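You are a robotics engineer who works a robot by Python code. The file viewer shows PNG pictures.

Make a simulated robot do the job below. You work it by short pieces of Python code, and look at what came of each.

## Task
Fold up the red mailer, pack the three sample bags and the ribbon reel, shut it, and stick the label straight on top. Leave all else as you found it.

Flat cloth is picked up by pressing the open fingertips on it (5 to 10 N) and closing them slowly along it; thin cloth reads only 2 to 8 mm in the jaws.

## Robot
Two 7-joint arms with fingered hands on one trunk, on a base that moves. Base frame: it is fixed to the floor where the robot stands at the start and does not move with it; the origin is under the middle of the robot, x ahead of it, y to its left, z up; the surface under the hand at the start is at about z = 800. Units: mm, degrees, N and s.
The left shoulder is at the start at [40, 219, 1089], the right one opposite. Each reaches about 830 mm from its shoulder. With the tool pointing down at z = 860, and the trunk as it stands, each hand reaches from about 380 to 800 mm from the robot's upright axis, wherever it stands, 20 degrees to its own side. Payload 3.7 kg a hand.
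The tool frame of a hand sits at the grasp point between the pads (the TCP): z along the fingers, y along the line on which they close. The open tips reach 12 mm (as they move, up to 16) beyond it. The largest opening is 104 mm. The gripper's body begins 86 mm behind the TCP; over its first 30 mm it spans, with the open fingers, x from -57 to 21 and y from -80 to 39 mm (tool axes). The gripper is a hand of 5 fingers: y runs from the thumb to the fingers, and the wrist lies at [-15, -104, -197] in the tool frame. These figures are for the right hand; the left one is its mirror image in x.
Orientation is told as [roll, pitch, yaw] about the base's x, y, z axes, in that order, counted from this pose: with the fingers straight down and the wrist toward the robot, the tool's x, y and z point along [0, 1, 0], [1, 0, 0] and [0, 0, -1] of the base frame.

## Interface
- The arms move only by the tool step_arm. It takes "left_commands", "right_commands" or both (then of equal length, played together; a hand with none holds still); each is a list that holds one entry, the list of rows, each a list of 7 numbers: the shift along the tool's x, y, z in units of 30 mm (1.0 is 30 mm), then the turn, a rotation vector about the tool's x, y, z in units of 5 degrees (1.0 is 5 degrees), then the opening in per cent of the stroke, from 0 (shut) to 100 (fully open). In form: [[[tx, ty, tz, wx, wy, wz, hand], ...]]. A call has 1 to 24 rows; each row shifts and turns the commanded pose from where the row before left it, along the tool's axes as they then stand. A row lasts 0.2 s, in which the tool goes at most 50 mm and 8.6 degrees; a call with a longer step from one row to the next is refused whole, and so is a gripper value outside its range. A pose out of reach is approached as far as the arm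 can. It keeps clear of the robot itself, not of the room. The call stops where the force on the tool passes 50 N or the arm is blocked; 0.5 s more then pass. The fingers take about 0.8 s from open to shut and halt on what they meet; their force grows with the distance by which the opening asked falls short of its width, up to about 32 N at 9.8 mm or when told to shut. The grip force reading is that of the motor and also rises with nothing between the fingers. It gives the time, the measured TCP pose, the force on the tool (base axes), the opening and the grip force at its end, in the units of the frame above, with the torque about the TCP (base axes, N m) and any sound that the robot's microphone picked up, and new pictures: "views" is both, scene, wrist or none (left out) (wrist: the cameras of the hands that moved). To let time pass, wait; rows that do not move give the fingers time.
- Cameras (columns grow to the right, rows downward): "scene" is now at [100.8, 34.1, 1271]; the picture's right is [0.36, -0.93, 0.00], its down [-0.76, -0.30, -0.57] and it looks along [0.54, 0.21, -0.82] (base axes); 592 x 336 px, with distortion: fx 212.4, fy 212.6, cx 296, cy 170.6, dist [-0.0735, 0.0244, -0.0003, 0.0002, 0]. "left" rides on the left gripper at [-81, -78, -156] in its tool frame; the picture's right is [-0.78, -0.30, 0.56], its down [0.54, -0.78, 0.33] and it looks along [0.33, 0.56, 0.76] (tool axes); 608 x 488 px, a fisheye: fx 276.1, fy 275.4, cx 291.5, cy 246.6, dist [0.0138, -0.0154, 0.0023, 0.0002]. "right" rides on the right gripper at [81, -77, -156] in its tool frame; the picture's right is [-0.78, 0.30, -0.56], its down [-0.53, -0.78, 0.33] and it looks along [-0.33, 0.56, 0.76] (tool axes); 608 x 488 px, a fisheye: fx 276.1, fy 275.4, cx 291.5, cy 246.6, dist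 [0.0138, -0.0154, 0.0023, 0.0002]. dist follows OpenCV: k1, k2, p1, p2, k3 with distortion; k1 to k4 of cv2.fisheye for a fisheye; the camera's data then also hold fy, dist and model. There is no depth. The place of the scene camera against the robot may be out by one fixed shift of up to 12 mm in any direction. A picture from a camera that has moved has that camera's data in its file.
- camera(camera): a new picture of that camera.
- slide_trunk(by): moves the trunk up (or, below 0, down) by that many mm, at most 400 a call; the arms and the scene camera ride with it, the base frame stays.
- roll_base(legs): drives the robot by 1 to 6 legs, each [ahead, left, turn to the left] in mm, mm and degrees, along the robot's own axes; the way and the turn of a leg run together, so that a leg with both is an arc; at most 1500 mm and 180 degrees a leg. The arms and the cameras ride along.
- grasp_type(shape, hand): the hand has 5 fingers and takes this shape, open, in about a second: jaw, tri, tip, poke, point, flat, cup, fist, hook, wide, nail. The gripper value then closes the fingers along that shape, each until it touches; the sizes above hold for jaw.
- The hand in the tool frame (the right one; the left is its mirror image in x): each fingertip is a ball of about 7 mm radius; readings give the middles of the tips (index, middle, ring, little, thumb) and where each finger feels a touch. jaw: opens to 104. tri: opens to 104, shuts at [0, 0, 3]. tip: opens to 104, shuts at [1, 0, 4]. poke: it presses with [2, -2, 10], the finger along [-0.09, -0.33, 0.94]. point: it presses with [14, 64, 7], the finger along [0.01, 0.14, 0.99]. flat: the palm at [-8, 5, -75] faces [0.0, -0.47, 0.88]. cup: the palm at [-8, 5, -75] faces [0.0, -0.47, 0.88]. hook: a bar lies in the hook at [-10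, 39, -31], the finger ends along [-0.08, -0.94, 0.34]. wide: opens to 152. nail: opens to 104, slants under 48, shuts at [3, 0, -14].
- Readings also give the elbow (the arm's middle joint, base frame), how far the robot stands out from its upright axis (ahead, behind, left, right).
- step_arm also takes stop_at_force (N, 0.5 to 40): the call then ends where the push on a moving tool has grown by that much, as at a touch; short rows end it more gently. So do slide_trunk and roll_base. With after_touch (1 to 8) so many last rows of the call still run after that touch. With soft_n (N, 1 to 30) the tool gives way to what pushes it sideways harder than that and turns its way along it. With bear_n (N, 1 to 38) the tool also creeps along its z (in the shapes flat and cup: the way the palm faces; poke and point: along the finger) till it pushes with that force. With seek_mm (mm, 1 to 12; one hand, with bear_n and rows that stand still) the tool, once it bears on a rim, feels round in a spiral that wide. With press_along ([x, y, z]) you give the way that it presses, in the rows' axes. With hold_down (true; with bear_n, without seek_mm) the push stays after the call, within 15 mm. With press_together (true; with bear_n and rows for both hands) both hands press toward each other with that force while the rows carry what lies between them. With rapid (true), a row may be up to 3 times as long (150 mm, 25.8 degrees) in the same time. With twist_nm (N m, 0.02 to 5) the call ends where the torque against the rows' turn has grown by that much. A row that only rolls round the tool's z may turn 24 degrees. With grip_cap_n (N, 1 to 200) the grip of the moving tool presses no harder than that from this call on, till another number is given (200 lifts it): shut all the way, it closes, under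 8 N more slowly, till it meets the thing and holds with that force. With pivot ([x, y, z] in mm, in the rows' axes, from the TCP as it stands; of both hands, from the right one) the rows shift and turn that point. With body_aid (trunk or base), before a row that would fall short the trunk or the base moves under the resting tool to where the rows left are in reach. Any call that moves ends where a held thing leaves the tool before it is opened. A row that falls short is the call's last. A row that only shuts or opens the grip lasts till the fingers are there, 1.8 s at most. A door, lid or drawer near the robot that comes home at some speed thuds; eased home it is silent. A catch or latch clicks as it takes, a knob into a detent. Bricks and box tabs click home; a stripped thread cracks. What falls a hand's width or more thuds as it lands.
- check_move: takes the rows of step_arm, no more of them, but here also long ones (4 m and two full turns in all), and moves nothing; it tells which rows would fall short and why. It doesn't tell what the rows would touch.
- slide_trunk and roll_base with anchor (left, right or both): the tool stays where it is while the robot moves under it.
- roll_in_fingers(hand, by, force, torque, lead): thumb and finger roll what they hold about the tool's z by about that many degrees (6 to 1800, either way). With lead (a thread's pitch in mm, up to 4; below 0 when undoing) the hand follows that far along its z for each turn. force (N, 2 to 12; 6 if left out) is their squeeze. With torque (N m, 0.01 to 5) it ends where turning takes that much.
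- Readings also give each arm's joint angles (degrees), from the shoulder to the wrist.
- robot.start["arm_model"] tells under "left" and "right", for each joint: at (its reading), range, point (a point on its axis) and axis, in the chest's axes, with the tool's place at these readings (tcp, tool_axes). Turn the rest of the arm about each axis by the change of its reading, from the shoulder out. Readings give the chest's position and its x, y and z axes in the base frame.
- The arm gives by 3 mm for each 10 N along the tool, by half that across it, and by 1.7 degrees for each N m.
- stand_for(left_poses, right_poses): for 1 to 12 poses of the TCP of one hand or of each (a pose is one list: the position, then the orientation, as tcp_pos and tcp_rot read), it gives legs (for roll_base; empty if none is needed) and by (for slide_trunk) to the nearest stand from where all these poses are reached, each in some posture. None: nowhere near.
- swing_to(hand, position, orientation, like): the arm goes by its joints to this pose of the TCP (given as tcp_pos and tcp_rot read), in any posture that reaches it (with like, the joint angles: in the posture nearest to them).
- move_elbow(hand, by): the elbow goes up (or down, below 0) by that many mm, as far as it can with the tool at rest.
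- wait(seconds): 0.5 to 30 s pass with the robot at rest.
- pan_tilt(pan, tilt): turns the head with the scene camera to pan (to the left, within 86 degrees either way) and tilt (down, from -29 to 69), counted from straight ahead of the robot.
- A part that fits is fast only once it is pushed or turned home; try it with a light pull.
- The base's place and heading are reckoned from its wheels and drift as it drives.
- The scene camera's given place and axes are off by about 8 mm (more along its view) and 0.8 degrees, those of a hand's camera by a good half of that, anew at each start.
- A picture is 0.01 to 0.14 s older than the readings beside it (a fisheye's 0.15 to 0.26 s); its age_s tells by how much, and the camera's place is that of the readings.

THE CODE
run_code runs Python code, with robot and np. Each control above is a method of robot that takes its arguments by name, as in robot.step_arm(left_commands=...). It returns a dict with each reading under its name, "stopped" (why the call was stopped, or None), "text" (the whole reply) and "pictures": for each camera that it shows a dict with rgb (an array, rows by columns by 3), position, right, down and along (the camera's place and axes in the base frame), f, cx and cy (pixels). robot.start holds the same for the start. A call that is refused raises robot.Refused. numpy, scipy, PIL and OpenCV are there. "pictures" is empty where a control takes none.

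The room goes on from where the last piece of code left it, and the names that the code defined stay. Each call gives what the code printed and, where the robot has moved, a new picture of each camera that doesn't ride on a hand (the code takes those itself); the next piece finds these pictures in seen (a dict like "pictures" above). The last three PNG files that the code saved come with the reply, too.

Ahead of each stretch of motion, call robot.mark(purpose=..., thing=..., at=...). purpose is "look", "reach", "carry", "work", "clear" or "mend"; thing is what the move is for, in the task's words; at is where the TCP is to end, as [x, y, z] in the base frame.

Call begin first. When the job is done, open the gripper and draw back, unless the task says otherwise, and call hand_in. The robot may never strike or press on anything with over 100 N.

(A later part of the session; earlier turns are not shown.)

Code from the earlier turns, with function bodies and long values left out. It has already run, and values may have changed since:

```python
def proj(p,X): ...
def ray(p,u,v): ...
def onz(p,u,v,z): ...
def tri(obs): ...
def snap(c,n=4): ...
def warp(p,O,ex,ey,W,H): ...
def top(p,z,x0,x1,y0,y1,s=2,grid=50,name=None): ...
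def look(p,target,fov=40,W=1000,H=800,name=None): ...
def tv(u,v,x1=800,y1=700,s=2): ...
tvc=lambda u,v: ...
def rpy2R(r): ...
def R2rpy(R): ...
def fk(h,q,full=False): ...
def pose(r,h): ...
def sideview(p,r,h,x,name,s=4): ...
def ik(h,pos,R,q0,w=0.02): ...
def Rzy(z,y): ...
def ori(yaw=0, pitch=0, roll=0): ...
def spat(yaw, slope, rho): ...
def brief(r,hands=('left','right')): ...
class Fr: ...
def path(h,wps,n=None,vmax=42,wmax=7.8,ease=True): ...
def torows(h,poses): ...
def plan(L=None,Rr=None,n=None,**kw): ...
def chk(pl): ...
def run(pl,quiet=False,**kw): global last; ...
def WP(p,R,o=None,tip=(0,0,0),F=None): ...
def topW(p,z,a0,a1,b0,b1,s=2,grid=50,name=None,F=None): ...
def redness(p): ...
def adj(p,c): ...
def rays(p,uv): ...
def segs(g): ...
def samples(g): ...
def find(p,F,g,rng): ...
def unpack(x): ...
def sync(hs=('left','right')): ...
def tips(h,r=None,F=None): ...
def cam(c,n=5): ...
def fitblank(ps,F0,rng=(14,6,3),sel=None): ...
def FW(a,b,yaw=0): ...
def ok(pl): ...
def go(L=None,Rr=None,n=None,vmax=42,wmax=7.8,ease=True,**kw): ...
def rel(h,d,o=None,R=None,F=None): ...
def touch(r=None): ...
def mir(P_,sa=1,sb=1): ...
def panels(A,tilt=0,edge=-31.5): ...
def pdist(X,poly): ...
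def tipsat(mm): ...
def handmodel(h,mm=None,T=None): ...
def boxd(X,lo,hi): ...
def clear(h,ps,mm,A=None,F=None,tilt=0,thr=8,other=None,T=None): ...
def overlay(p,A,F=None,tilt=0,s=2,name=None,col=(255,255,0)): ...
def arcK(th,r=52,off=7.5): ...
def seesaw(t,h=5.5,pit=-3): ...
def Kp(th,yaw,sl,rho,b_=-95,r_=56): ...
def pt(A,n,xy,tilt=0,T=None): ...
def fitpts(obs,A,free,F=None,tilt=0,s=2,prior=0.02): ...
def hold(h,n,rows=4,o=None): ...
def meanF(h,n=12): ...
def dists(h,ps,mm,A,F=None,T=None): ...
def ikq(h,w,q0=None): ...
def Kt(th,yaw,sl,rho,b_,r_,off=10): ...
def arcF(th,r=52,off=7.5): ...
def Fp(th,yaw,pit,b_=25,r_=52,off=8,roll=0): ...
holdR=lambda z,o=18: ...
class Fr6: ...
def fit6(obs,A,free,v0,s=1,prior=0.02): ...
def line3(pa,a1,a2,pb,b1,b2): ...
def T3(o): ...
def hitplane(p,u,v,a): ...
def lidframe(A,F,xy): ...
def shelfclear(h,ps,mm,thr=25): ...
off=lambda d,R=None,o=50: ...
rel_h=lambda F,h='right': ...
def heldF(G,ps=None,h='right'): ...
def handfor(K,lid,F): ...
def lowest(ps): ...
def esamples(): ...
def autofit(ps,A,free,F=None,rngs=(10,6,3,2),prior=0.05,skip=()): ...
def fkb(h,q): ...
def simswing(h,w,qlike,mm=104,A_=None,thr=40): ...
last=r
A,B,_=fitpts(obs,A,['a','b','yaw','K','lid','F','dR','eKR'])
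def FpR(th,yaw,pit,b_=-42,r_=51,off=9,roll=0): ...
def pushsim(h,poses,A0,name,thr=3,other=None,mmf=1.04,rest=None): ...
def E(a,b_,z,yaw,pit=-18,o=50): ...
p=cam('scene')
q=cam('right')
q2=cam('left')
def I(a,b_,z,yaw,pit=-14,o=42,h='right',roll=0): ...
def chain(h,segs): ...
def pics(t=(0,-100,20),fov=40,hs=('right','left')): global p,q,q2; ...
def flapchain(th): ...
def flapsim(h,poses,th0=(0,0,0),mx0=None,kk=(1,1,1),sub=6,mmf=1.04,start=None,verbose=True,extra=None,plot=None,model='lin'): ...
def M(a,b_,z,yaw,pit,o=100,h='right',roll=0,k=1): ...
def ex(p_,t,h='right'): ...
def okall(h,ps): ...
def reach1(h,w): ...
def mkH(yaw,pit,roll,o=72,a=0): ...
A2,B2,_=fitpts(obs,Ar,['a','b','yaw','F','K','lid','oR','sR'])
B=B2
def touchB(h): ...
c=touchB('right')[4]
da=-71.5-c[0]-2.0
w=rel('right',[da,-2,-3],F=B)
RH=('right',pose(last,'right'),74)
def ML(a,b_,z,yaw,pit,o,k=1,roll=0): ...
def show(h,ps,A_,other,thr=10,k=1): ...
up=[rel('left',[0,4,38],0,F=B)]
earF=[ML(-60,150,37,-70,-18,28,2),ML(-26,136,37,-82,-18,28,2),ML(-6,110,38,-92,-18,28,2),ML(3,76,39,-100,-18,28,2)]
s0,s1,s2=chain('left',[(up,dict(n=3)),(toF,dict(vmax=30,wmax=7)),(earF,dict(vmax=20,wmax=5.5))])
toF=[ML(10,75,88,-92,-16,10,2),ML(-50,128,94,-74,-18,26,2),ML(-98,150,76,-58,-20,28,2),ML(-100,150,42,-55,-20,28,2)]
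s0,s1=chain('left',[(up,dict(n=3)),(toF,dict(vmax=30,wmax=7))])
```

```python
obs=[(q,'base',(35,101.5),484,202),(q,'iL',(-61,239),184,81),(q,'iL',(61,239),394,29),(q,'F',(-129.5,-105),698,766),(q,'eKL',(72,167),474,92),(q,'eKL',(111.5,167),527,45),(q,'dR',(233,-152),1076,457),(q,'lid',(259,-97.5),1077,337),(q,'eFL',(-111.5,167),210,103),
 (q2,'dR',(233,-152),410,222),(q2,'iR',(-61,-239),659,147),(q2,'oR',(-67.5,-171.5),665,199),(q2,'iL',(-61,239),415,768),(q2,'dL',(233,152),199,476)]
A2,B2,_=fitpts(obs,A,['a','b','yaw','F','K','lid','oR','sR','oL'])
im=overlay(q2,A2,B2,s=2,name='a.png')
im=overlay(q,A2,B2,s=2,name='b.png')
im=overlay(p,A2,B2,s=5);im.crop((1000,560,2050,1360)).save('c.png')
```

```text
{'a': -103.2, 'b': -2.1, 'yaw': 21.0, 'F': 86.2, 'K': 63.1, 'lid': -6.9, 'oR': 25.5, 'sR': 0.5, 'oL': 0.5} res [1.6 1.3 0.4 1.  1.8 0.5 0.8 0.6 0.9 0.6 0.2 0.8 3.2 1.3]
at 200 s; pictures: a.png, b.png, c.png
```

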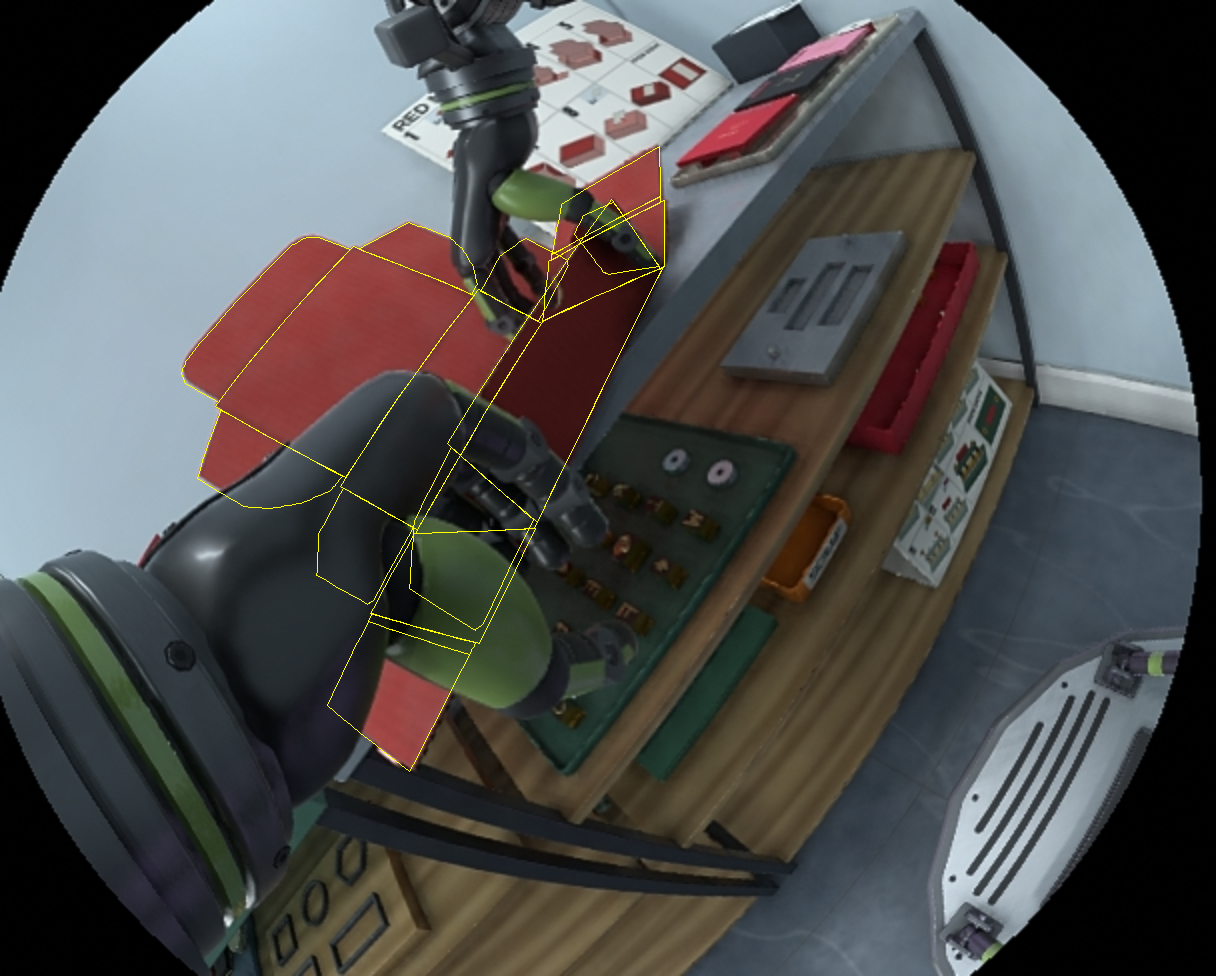

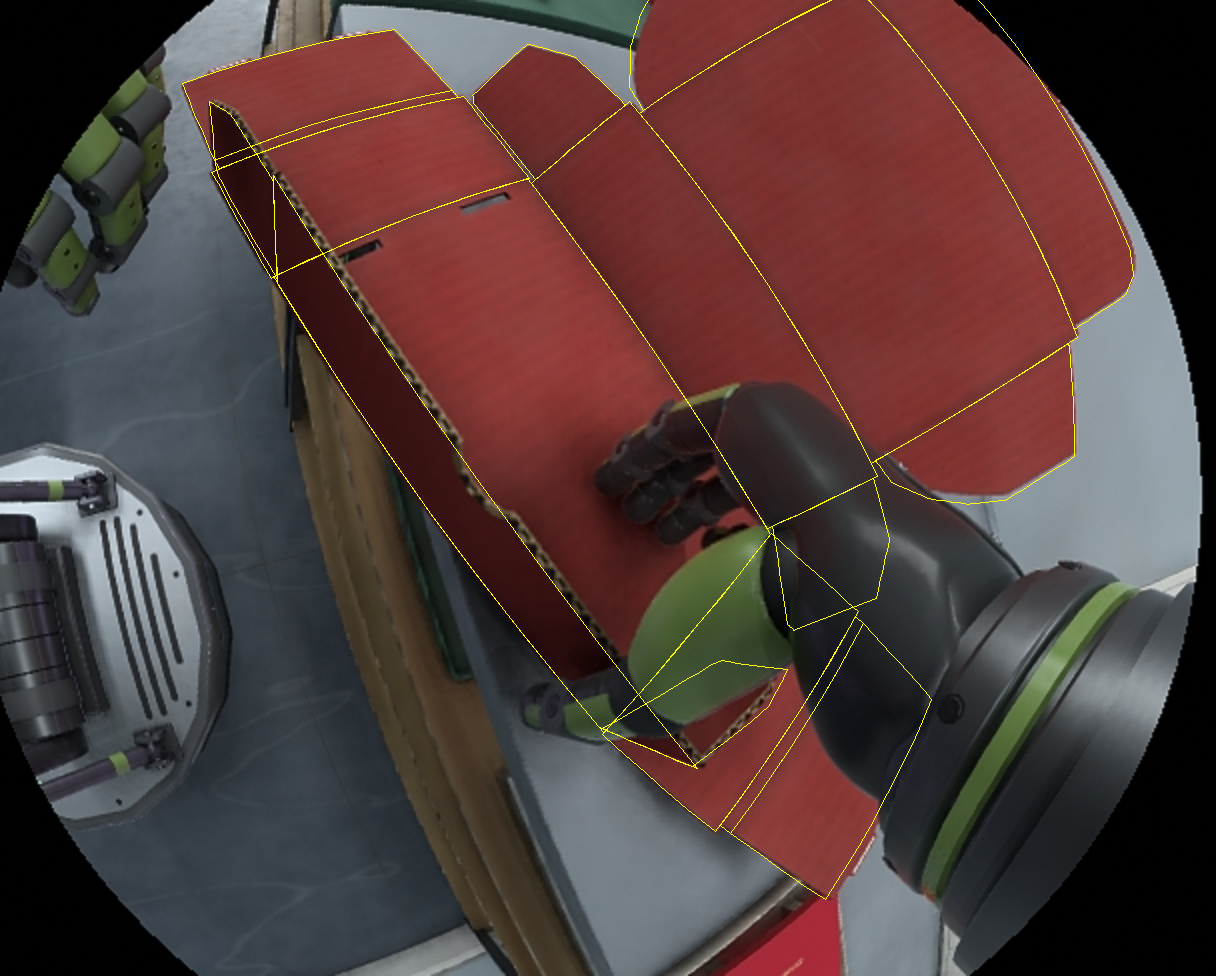

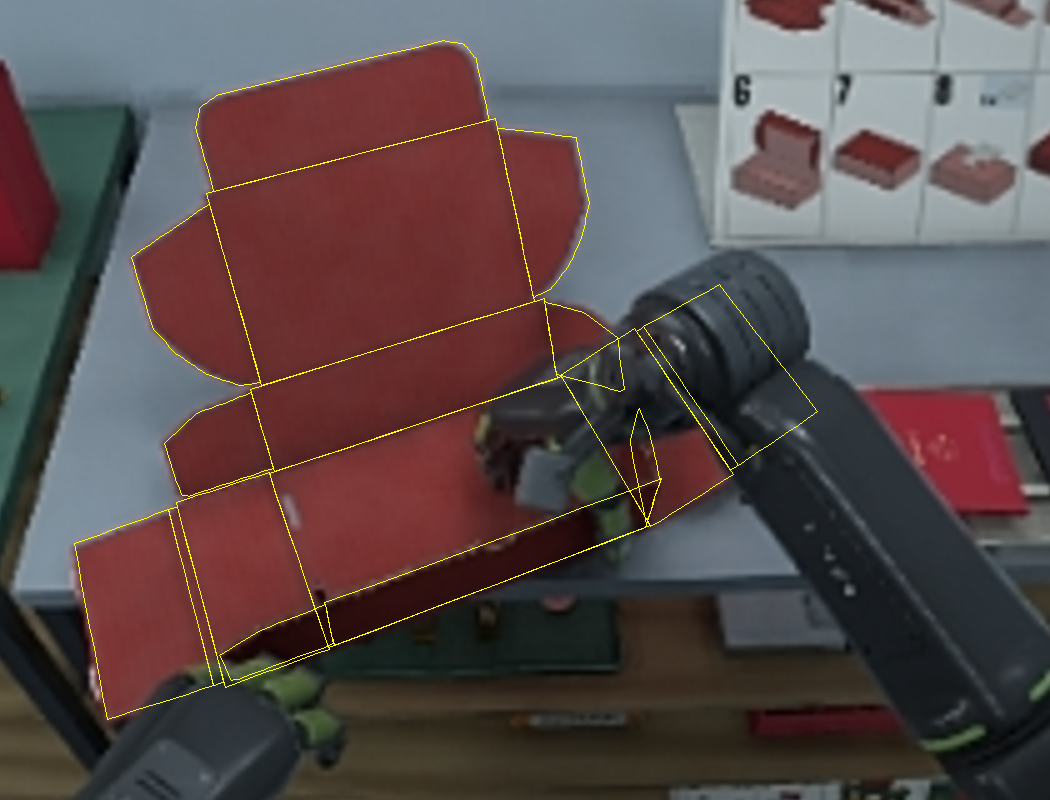

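```python
B=B2;A.update(A2);A.update(oL=0,iR=0,sR=0)
RH=('right',pose(last,'right'),74)
earF=[ML(-82,150,35,-62,-19,28,2),ML(-56,150,38,-71,-18,28,2),ML(-26,136,38,-82,-18,28,2),ML(-6,112,38,-92,-18,28,2),ML(2,85,39,-99,-18,28,2)]
s2,=chain('left',[(earF,dict(vmax=20,wmax=5.5))]);assert ok({'left':s2})
A1=pushsim('left',s2,A,'eFL',other=RH,thr=10)
assert 125<=A1['eFL']<=136
robot.mark(purpose='work',thing='red mailer: front left ear',at=[float(v) for v in s2[-1][0]])
r=run({'left':s2})
print(np.round(tips('left',F=B),1),touchB('left'))
pics((0,60,30),55)
overlay(q,A1,B,s=2,name='r.png')
```

```text
0 [] 4*lit [] 20*lit [] 30*lit [] 44*ring [] 58*ring [] 70*ring [] 84*mid [] 102*idx [] 114*idx [] 130*idx [] 136*idx []
left W [-162.4   92.9   31.4] err [-0.3  0.8 -1.2] 0.3 F [0.6 1.  0.4] open 28.2 grip 0.1
time: 203.1 | left_touch: [[-10.8, 36.9, -8.8], -, -, -, -] | right_still pressing with: 20 | right_touch: [[9.4, 49.9, 10.5], [-9.4, 44.3, 10.5], -, -, [-1.0, -40.5, -35.8]] | left joints allow a turn about the tool's z of: [150.0, -150.0]
[[-30.7  88.5  33.2]
 [-13.6  85.8  33.8]
 [  2.6  85.4  38.1]
 [ 18.3  84.3  50.2]
 [-17.9 129.2  21.2]] [array([-36.7,  79.5,  51.1]), None, None, None, None]
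at 203 s; pictures: scene, z.png, l.png, r.png
```

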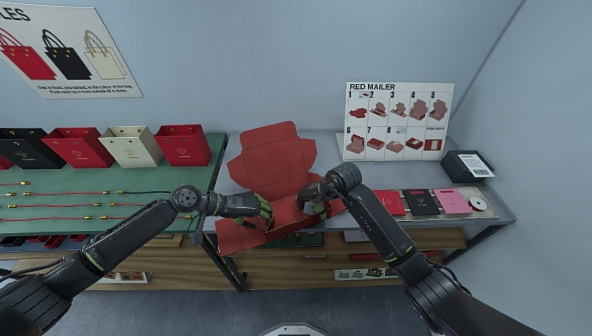

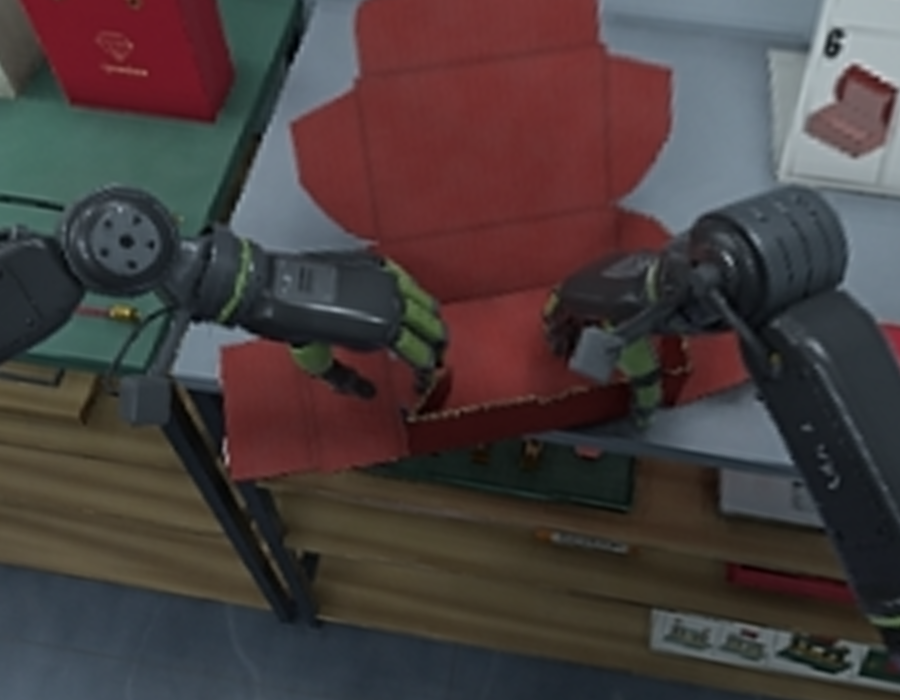

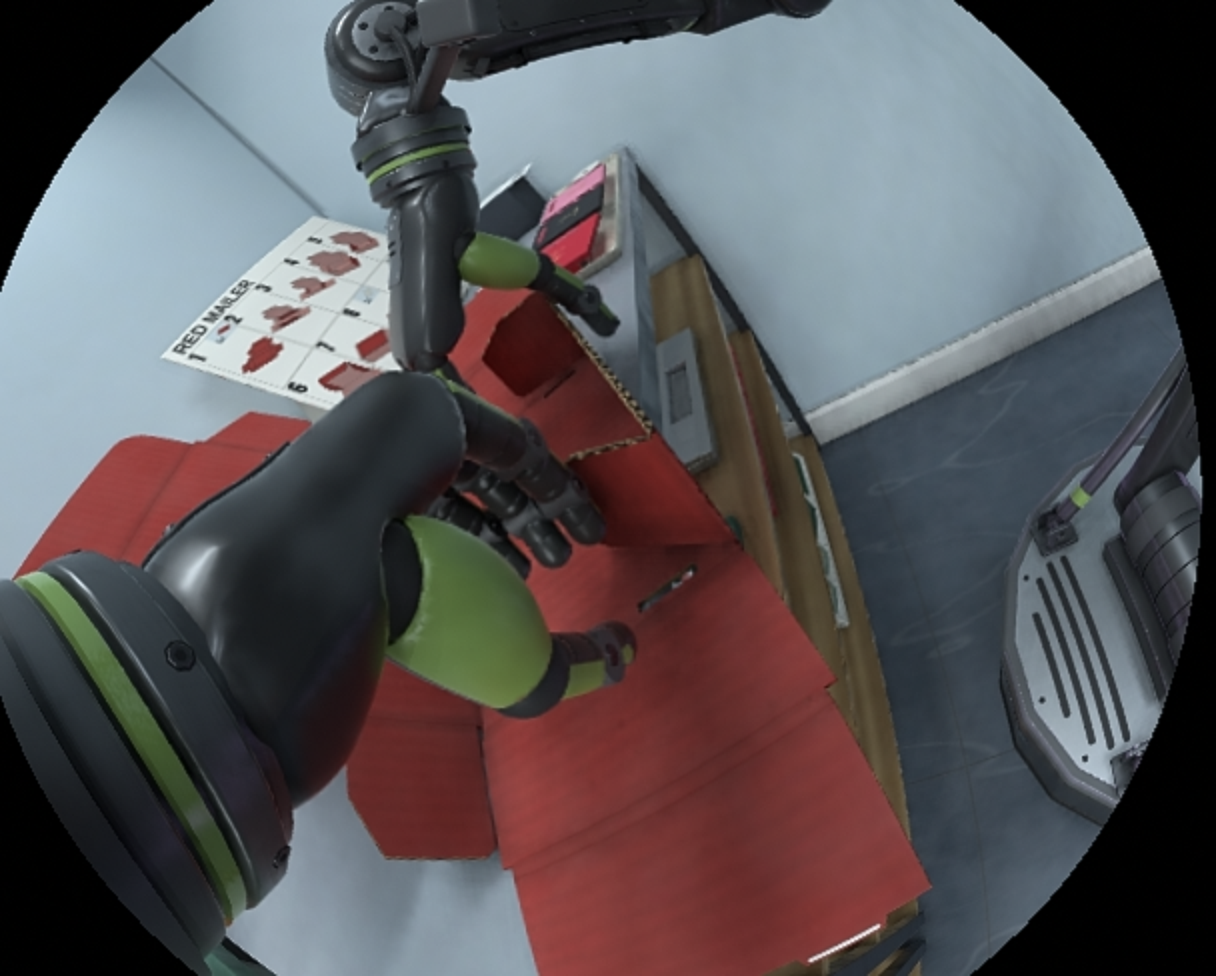

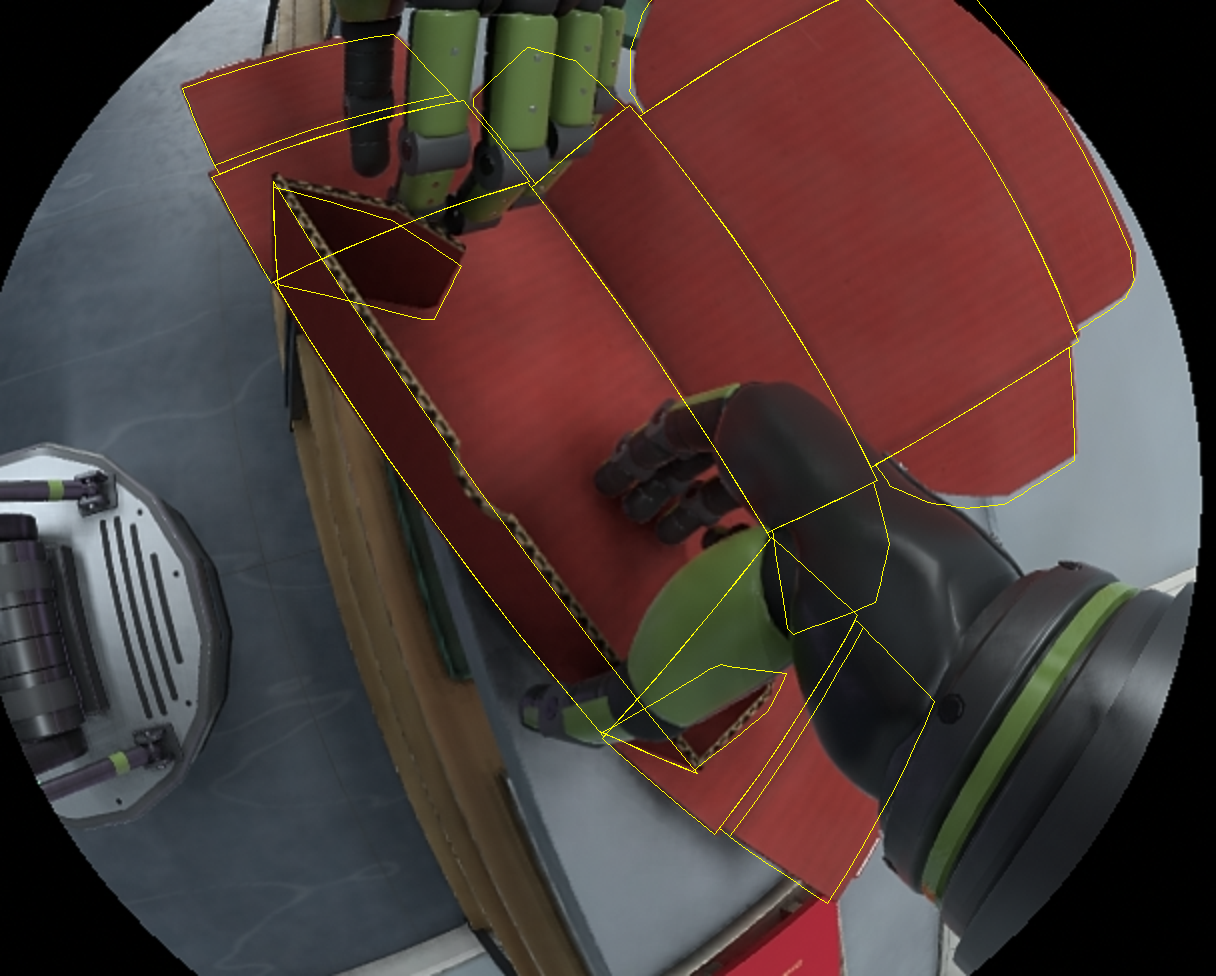

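```python
A['eFL']=71
RH=('right',pose(last,'right'),74)
toD=[ML(-14,122,46,-92,-20,28,0),ML(30,172,80,-76,-30,28,0),ML(110,192,112,-64,-42,28,0),ML(150,172,118,-60,-45,28,0),ML(156,143,118,-60,-45,28,0)]
pull=[ML(130,142,119,-60,-45,28,0),ML(104,142,120,-60,-45,28,0)]
s1,s2=chain('left',[(toD,dict(vmax=30,wmax=7)),(pull,dict(vmax=14))]);print(len(s1),len(s2),okall('left',s1+s2))
show('left',s1,A,RH,k=0,thr=12)
# back wall, lid and dust flap give way together
for p_ in s2:
    for t in np.arange(0,3,0.05):
        A1=dict(A,K=63+9*t,lid=-7+6*t,dL=10*t)
        N_,X,r_=handmodel('left',28*1.04);X=B.inv(p_[0]+X@p_[1].T);P_=panels(A1)[0]['dL']
        n=np.cross(P_[1]-P_[0],P_[4]-P_[0]);n/=np.linalg.norm(n);n*=np.sign(n[0])
        d=pdist(X,P_)-1.5-r_;i=d.argmin()
        if d[i]>0 and (X[i]-P_[0])@n>0: break
    print(round(A1['K'],1),N_[i],round(d[i],1),np.round(X[i]),clear('left',p_,29,A1,thr=10,other=RH))
```

```text
13 7 True
[-26.  98.  38.] [-15. 139.  25.] eFL:thb 7
[-16. 119.  45.] [ -8. 160.  30.] eFL:idx -3
[ -5. 136.  53.] [ -0. 177.  37.] eFL:idx 6
[  8. 150.  63.] [  9. 191.  45.] 
[ 21. 164.  73.] [ 19. 203.  53.] 
[ 35. 176.  83.] [ 31. 214.  61.] 
[ 56. 187.  93.] [ 50. 223.  69.] 
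[ 81. 194. 103.] [ 74. 229.  76.] 
[105. 194. 111.] [ 96. 226.  82.] 
[126. 184. 115.] [116. 216.  85.] 
[147. 174. 118.] [136. 204.  87.] 
[156. 156. 118.] [145. 186.  87.] dL:idx -3
[156. 143. 118.] [145. 173.  87.] dL:idx -9
67.0 idxP 0.8 [145. 150. 158.] dL:idxP 2
69.3 idxP 1.3 [137. 150. 158.] dL:idxP 2
71.1 idxP 0.0 [124. 156. 164.] dL:idxP 1
73.4 idxP 1.3 [115. 156. 164.] dL:idxP 2
75.2 idxP 1.5 [106. 156. 164.] dL:idxP 2
77.0 idxP 2.0 [ 97. 156. 165.] dL:idxP 3
64.8 ring 0.3 [130. 161. 122.] dL:ring 1
at 203 s; pictures: scene
```

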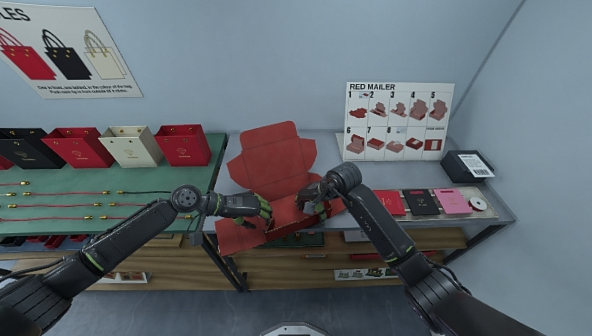

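```python
def IL(a,b_,z,yaw,pit,o): return ML(a,b_,z,yaw,pit,o,0)
toD=[IL(-16,124,46,-92,-20,28),IL(30,174,76,-76,-30,28),IL(112,194,96,-64,-42,28),IL(166,176,94,-60,-45,28),IL(176,134,92,-60,-45,28)]
pull=[IL(150,132,93,-60,-45,28),IL(119,132,95,-60,-45,28)]
s1,s2=chain('left',[(toD,dict(vmax=32,wmax=7)),(pull,dict(vmax=14))]);print(len(s1),len(s2),okall('left',s1+s2))
show('left',s1,A,RH,k=0,thr=12)
t=0
for p_ in s2:
    N_,X,r_=handmodel('left',28*1.04);X=B.inv(p_[0]+X@p_[1].T)
    while t<3:
        A1=dict(A,K=63+9*t,lid=-7+6*t,dL=10*t)
        P_=panels(A1)[0]['dL'];d=pdist(X,P_)-1.5-r_;i=d.argmin()
        if d[i]>0: break
        t+=0.05
    print(round(A1['K'],1),N_[i],round(d[i],1),np.round(X[i]),clear('left',p_,29,A1,thr=10,other=RH))
```

```text
13 7 True
[-26. 100.  39.] [-16. 141.  25.] eFL:thb 9
[-17. 123.  45.] [ -9. 164.  31.] eFL:idx -7
[ -5. 140.  54.] [ -1. 181.  37.] eFL:idx 10
[  9. 155.  64.] [ 10. 195.  45.] 
[ 24. 169.  73.] [ 21. 208.  52.] 
[ 41. 181.  81.] [ 36. 219.  57.] 
[ 68. 191.  88.] [ 61. 227.  63.] 
[ 97. 195.  94.] [ 88. 229.  66.] 
[122. 192.  96.] [112. 223.  66.] 
[149. 183.  95.] [138. 214.  65.] 
[170. 173.  94.] [159. 203.  63.] 
[176. 148.  93.] [165. 178.  62.] dL:idxP 7
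[176. 134.  92.] [165. 164.  61.] dL:idxP -1
65.2 idxP 1.2 [153. 160. 147.] dL:idxP 2
67.0 idxP 0.2 [143. 159. 148.] dL:idxP 1
68.8 idxP 0.3 [133. 158. 148.] dL:idxP 1
70.7 idxP 0.2 [124. 158. 149.] dL:idxP 1
72.9 idxP 1.8 [114. 158. 149.] dL:idxP 3
74.7 idxP 1.5 [104. 158. 150.] dL:idxP 2
75.6 idxP 1.7 [100. 158. 150.] dL:idxP 2
at 203 s; pictures: scene
```

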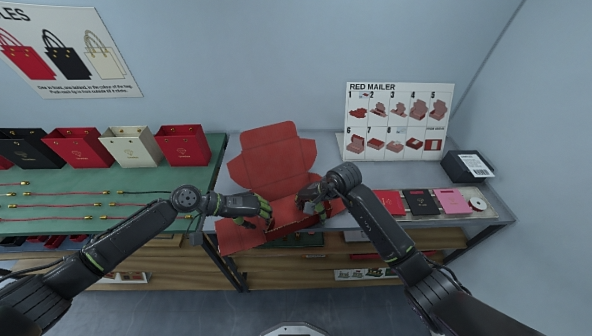

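```python
toD=[IL(-16,124,46,-92,-20,28),IL(30,176,66,-76,-30,28),IL(108,198,66,-66,-42,28),IL(162,170,54,-62,-45,28),IL(168,120,50,-62,-45,28)]
pull=[IL(142,118,50,-62,-45,28),IL(112,120,49,-62,-45,28),IL(112,146,47,-54,-42,28),IL(94,158,44,-42,-36,30)]
earK=[IL(68,149,41,-34,-29,30),IL(44,132,41,-34,-24,30),IL(31,108,41,-36,-20,28),IL(34,84,41,-40,-18,24)]
s1,s2,s3=chain('left',[(toD,dict(vmax=32,wmax=7)),(pull,dict(vmax=13,wmax=5)),(earK,dict(vmax=18,wmax=5))]);print(len(s1),len(s2),len(s3),okall('left',s1+s2+s3))
show('left',s1,A,RH,k=0,thr=12)
def ksim(ps):
  for p_ in ps:
    N_,X,r_=handmodel('left',p_[2]*1.04);X=B.inv(p_[0]+X@p_[1].T);ts=np.arange(0,2.5,0.05);ds=[]
    for t in ts:
        A1=dict(A,K=63+9*t,lid=-7+6*t,dL=10*t);d=pdist(X,panels(A1)[0]['dL'])-1.5-r_;ds.append((d.min(),d.argmin()))
    bad=[t for t,(d,i) in zip(ts,ds) if d<0];t=max(bad)+0.05 if bad else 0;A1=dict(A,K=63+9*t,lid=-7+6*t,dL=10*t)
    i=ds[min(int(round(t/0.05)),len(ds)-1)][1]
    print('K',round(63+9*t,1),'from',round(63+9*min(bad),1) if bad else None,N_[i],np.round(X[i]),clear('left',p_,p_[2]*1.04,A1,thr=8,other=RH))
ksim(s2)
pushsim('left',s3,dict(A,K=72,lid=-3),'eKL',other=RH,thr=8)
```

```text
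CHECK: left hand would fall short: row 16, 17, 18 (row 16: joint 5 at its end (1 is at the shoulder); short by 15.0 mm and 2.0 degrees; another posture of the arm reaches the last pose; with body_aid the robot looks for a place from which the rows are in reach)
left fingertips at the last pose, as now bent (base frame): [[327.0, 573.0, 844.0], [331.0, 589.0, 845.0], [334.0, 606.0, 849.0], [335.0, 621.0, 861.0], [287.0, 588.0, 833.0]]
13 12 10 False
[-26. 100.  39.] [-16. 141.  25.] eFL:thb 9
[-16. 123.  46.] [ -9. 165.  31.] eFL:idx -7
[ -4. 142.  53.] [  0. 183.  36.] eFL:idx 11
[ 10. 158.  61.] [ 11. 198.  42.] 
[ 26. 172.  65.] [ 23. 211.  44.] 
[ 45. 186.  67.] [ 40. 224.  43.] 
[ 75. 198.  67.] [ 68. 233.  41.] 
[103. 200.  66.] [ 95. 232.  37.] 
[126. 189.  63.] [118. 221.  33.] 
[151. 176.  56.] [142. 207.  26.] 
[168. 163.  53.] [158. 193.  22.] 
[170. 135.  50.] [160. 165.  20.] dL:idxP 10
[168. 120.  50.] [158. 150.  19.] dL:palm -3
K 66.2 from 63.0 palm [137. 163. 117.] dL:palm 2
K 68.4 from 63.0 palm [126. 162. 117.] dL:palm 2
K 70.6 from 63.0 palm [116. 162. 117.] dL:palm 1
K 73.4 from 63.0 palm [104. 162. 117.] dL:palm 1
K 76.0 from 63.0 palm [ 93. 162. 117.] dL:palm 1
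K 77.0 from 63.0 palm [ 85. 165. 116.] eKL:thb 4, dL:palm 1
K 73.4 from 63.0 idxP [ 93. 157. 104.] dL:idxP 1
K 68.4 from 63.4 idxP [106. 150.  87.] dL:idxP 1
K 63 from None idx [105. 150.  76.] dL:idx 6
K 63 from None idx [100. 153.  75.] eKL:idx 5
K 63 from None idx [ 95. 156.  74.] eKL:idx -0
K 63 from None idx [ 92. 158.  74.] eKL:idx -3
2*idx [] 12*idx [] 26*idx [] 42*idx [] 62*idx [] 80*idx [] 96*idx [] 110*idx [eFL:thb 3] 124*idx [eFL:thb -5] 132*idx [eFL:thb -3]
at 203 s; pictures: scene
```

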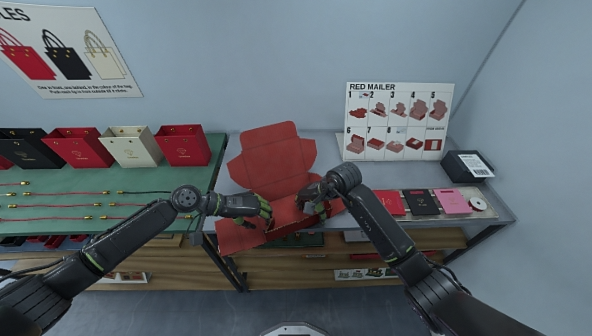

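```python
toD=[IL(-16,124,46,-92,-20,28),IL(30,176,74,-78,-30,28),IL(112,196,92,-70,-42,28),IL(166,174,92,-68,-45,28),IL(174,128,90,-68,-45,28)]
pull=[IL(146,127,91,-68,-45,28),IL(115,128,92,-68,-45,28)]
relK=[IL(122,150,84,-64,-43,28),IL(120,168,62,-58,-40,28),IL(102,158,44,-52,-35,28)]
for yw in (-42,-46,-50,-54):
    earK=[IL(70,149,41,yw-2,-29,28),IL(44,132,41,yw,-24,28),IL(31,108,41,yw,-20,26),IL(33,84,41,yw,-18,22)]
    s1,s2,s3,s4=chain('left',[(toD,dict(vmax=32,wmax=7)),(pull,dict(vmax=14,wmax=5)),(relK,dict(vmax=16,wmax=5)),(earK,dict(vmax=18,wmax=5))]);print(yw,len(s1),len(s2),len(s3),len(s4),okall('left',s1+s2+s3+s4))
    pushsim('left',s4,dict(A,K=72,lid=-3),'eKL',other=RH,thr=8)
show('left',s1[-4:],A,RH,k=0,thr=12)
ksim(s2+s3)
show('left',s3,dict(A,K=72,lid=-3),RH,k=0,thr=12)
```

```text
CHECK: left hand would fall short: row 18, 19 (row 18: joint 3, 5 at its end (1 is at the shoulder); short by 5.0 mm and 1.0 degrees; another posture of the arm reaches the last pose; with body_aid the robot looks for a place from which the rows are in reach)
left fingertips at the last pose, as now bent (base frame): [[328.0, 572.0, 844.0], [332.0, 588.0, 845.0], [335.0, 605.0, 849.0], [337.0, 620.0, 861.0], [288.0, 589.0, 833.0]]
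-42 13 7 8 10 False
0 [] 10*idx [] 28*idx [] 46*idx [] 64*idx [] 80*idx [] 98*idx [] 110*idx [eFL:thb 7] 124*idx [eFL:thb -3] 132*idx [eFL:thb -2]
CHECK: left hand would fall short: row 19 (row 19: joint 3, 5 at its end (1 is at the shoulder); short by 10.0 mm and 1.0 degrees; another posture of the arm reaches the last pose; with body_aid the robot looks for a place from which the rows are in reach)
left fingertips at the last pose, as now bent (base frame): [[328.0, 572.0, 844.0], [333.0, 588.0, 845.0], [337.0, 604.0, 849.0], [340.0, 619.0, 861.0], [289.0, 591.0, 833.0]]
-46 13 7 8 10 False
0 [] 10*idx [] 28*idx [] 48*idx [] 64*idx [] 82*idx [] 98*idx [] 110*idx [] 124*idx [eFL:thb 1] 132*idx [eFL:thb 0]
-50 13 7 8 10 True
0 [] 12*idx [] 30*idx [] 48*idx [] 66*idx [] 82*idx [] 98*idx [] 110*idx [] 126*idx [eFL:thb 5] 132*mid [eFL:thb 3]
-54 13 7 8 10 True
0 [] 12*idx [] 32*idx [] 50*idx [] 68*idx [] 84*idx [] 100*idx [] 112*idx [] 126*idx [] 134*mid [eFL:thb 7, dL:lit 7]
[153. 180.  92.] [147. 212.  62.] 
[171. 169.  92.] [165. 200.  61.] 
[175. 143.  91.] [169. 174.  60.] dL:idxP 6
[174. 128.  90.] [167. 159.  59.] dL:idxP -2
K 65.2 from 63.0 idxP [154. 156. 145.] dL:idxP 2
K 67.0 from 63.0 idxP [144. 156. 146.] dL:idxP 1
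K 68.8 from 63.0 idxP [134. 155. 146.] dL:idxP 1
K 70.6 from 63.0 idxP [124. 155. 147.] dL:idxP 1
K 72.9 from 63.0 idxP [114. 156. 147.] dL:idxP 3
K 74.7 from 63.0 idxP [104. 156. 147.] dL:idxP 2
K 75.6 from 63.0 idxP [100. 156. 147.] dL:idxP 2
K 74.2 from 63.0 idxP [105. 155. 141.] dL:idxP 2
K 72.0 from 63.0 idxP [112. 158. 132.] dL:idxP 2
K 69.3 from 63.0 idxP [117. 160. 121.] dL:idxP 1
K 63 from None idx [120. 163.  96.] dL:idx 5
K 63 from None idx [117. 170.  92.] 
K 63 from None idxP [110. 171.  95.] 
K 63 from None idx [104. 163.  82.] 
K 63 from None idxP [ 99. 159.  85.] eKL:idx 5
[117. 133.  91.] [110. 165.  60.] dL:idxP -8
[121. 144.  87.] [112. 176.  57.] dL:idxP -7
[122. 153.  82.] [113. 185.  52.] dL:idxP 0
[122. 162.  72.] [111. 194.  43.] dL:idxP 9
[120. 168.  62.] [107. 200.  34.] 
[115. 168.  54.] [100. 200.  27.] 
[107. 162.  47.] [ 90. 194.  21.] dL:idxP 11
[102. 158.  44.] [ 84. 190.  19.] dL:idxP 8
at 203 s; pictures: scene
```

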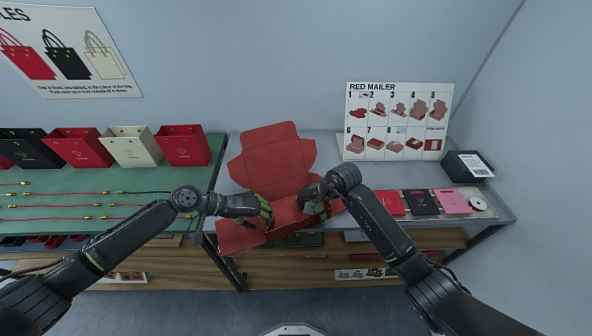

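```python
toD[-2]=IL(170,174,92,-68,-45,28);toD[-1]=IL(180,128,90,-68,-45,28)
s1,s2=chain('left',[(toD,dict(vmax=32,wmax=7)),(pull,dict(vmax=14,wmax=5))]);print(len(s1),len(s2));assert ok({'left':s1+s2})
robot.mark(purpose='mend',thing='red mailer: back wall upright again',at=[float(v) for v in s2[-1][0]])
r=run({'left':s1+s2})
print(np.round(tips('left',F=B),1),touchB('left'),last['left_joint angles'])
pics((30,60,50),55)
overlay(q,dict(A,K=75,lid=1,dL=14),B,s=2,name='r.png')
```

```text
13 8
left W [-50.4 175.5  78.5] err [-0.5 -0.  -0.8] 0.5 F [-0.3  0.5  0.1] open 28.6 grip 0.0
time: 207.8 | left_touch: [[-18.0, 34.2, -55.3], -, -, -, -] | right_still pressing with: 20 | right_touch: [[8.6, 49.5, 10.0], [-8.9, 43.7, 11.0], -, -, [-1.2, -39.9, -35.9]] | left joints allow a turn about the tool's z of: [150.0, -70.0]
[[114.1 129.   90.3]
 [129.7 135.3  90.2]
 [144.1 142.8  93.7]
 [156.1 154.9 103.8]
 [108.4 158.8  60.5]] [array([ 91.3, 153.8, 142. ]), None, None, None, None] [13.8, 38.8, -22.7, 86.7, 120.2, -30.9, -82.2]
at 208 s; pictures: scene, z.png, l.png, r.png
```

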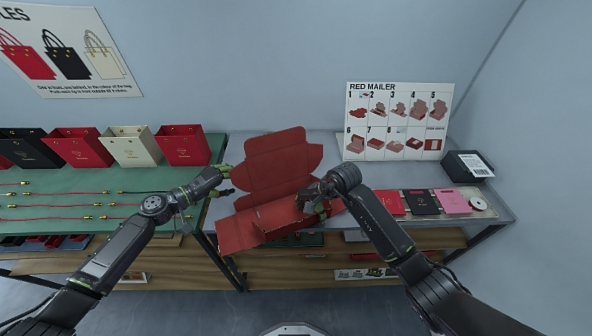

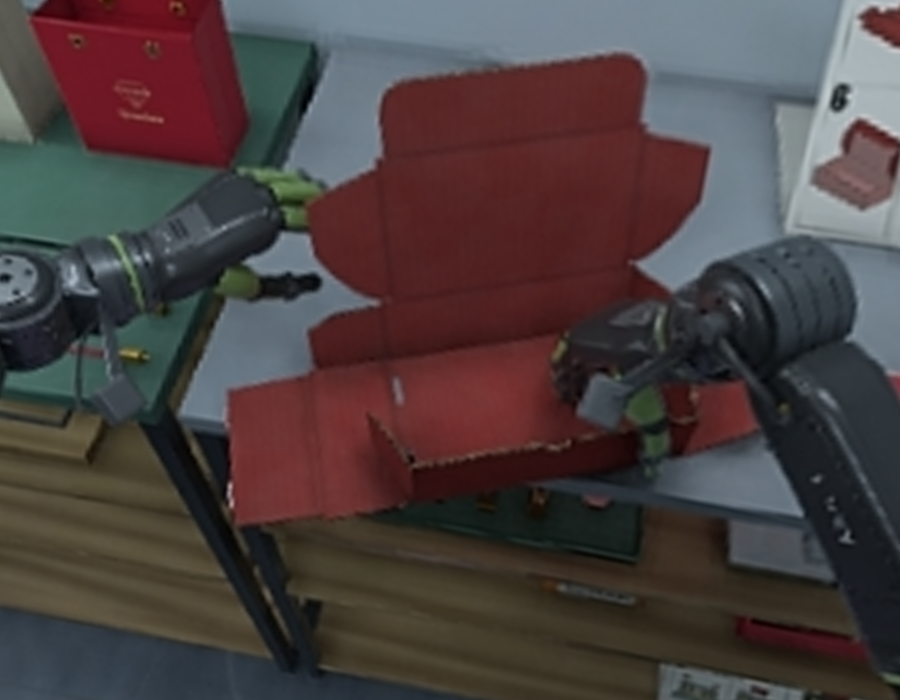

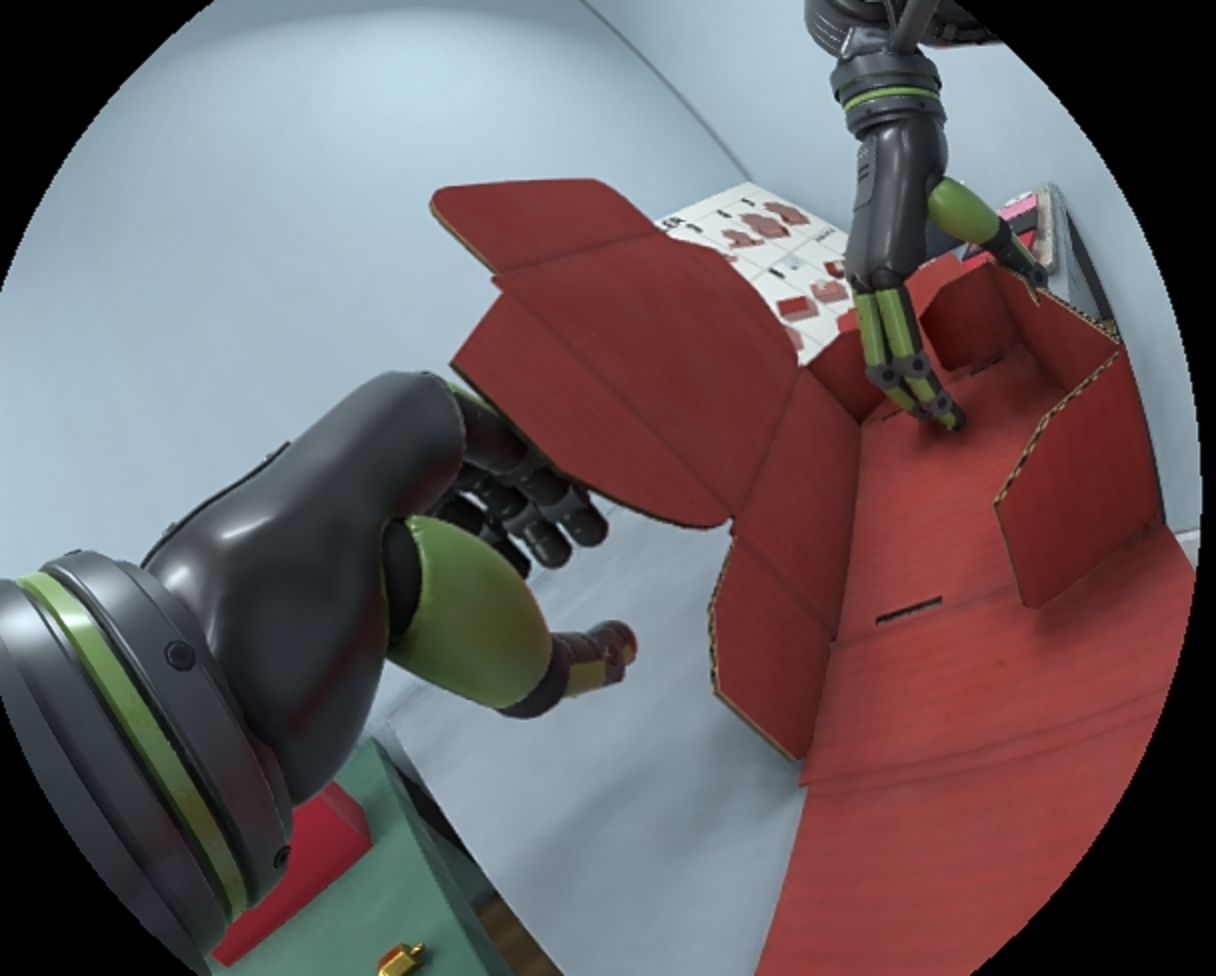

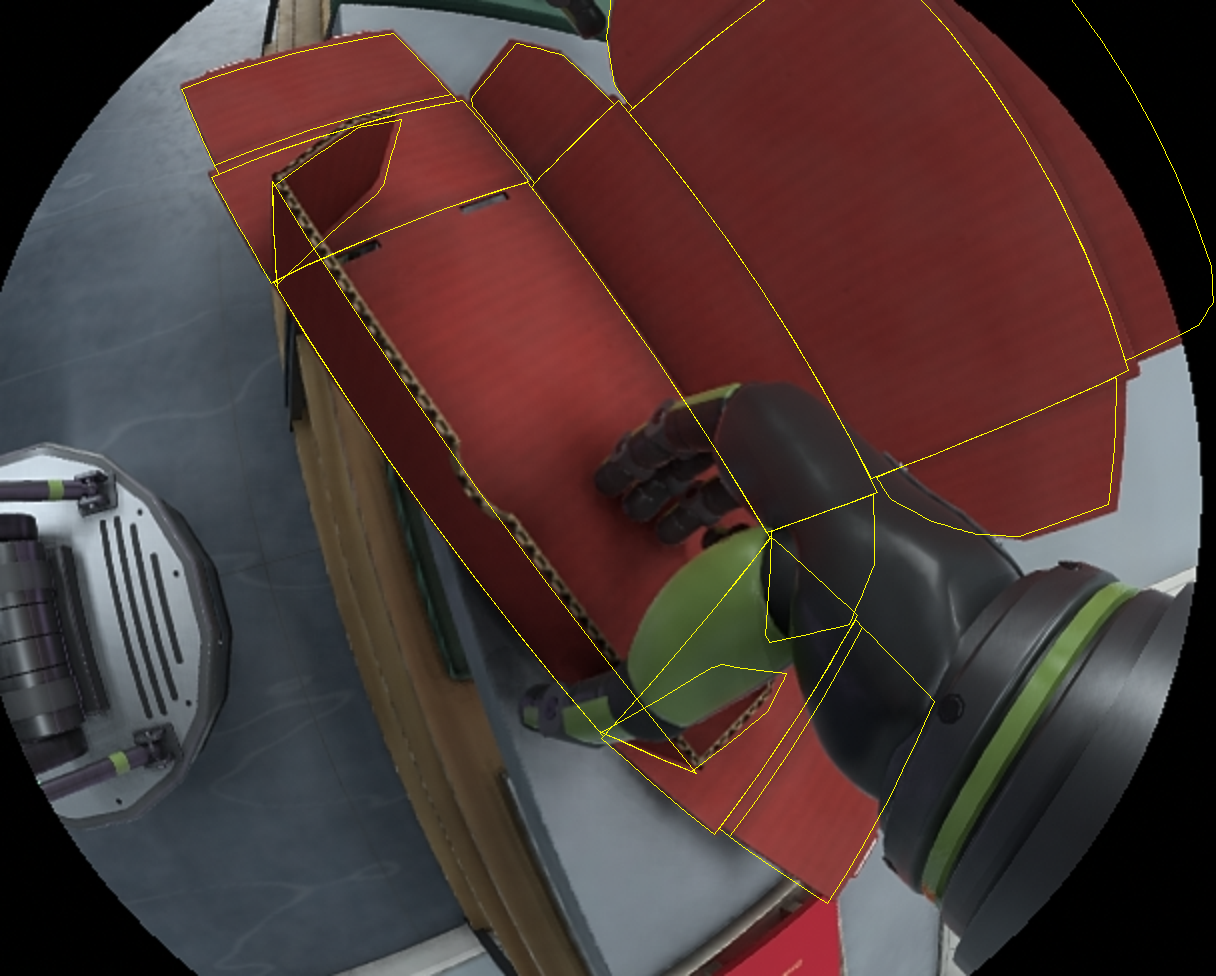

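```python
relK=[IL(124,146,85,-65,-43,28),IL(124,168,62,-60,-40,28),IL(104,158,44,-56,-36,28)]
s3,=chain('left',[(relK,dict(vmax=11,wmax=5))]);assert ok({'left':s3})
robot.mark(purpose='reach',thing='red mailer: back left ear',at=[float(v) for v in s3[-1][0]])
r=run({'left':s3})
print(np.round(tips('left',F=B),1),touchB('left'),last['left_joint angles'])
pics((30,60,50),55)
overlay(q,dict(A,K=72,lid=-3,dL=2),B,s=2,name='r.png');overlay(q2,dict(A,K=72,lid=-3,dL=2),B,s=2,name='l.png')
```

```text
left W [-75.3 200.2  34.5] err [0.5 1.7 0.2] 0.4 F [-0.  -0.1  0.6] open 29.4 grip 0.1
time: 210.4 | right_still pressing with: 20 | right_touch: [[9.2, 50.5, 10.1], [-8.9, 44.2, 11.1], -, -, [-0.8, -39.7, -36.3]] | left joints allow a turn about the tool's z of: [270.0, 0.0]
[[104.8 158.3  44.4]
 [118.2 169.7  43.5]
 [131.  179.6  47.4]
 [141.  192.5  58.6]
 [ 90.3 191.8  18.8]] [] [15.9, 52.3, -43.9, 95.4, 110.0, -2.9, -60.9]
at 210 s; pictures: scene, z.png, r.png, l.png
```

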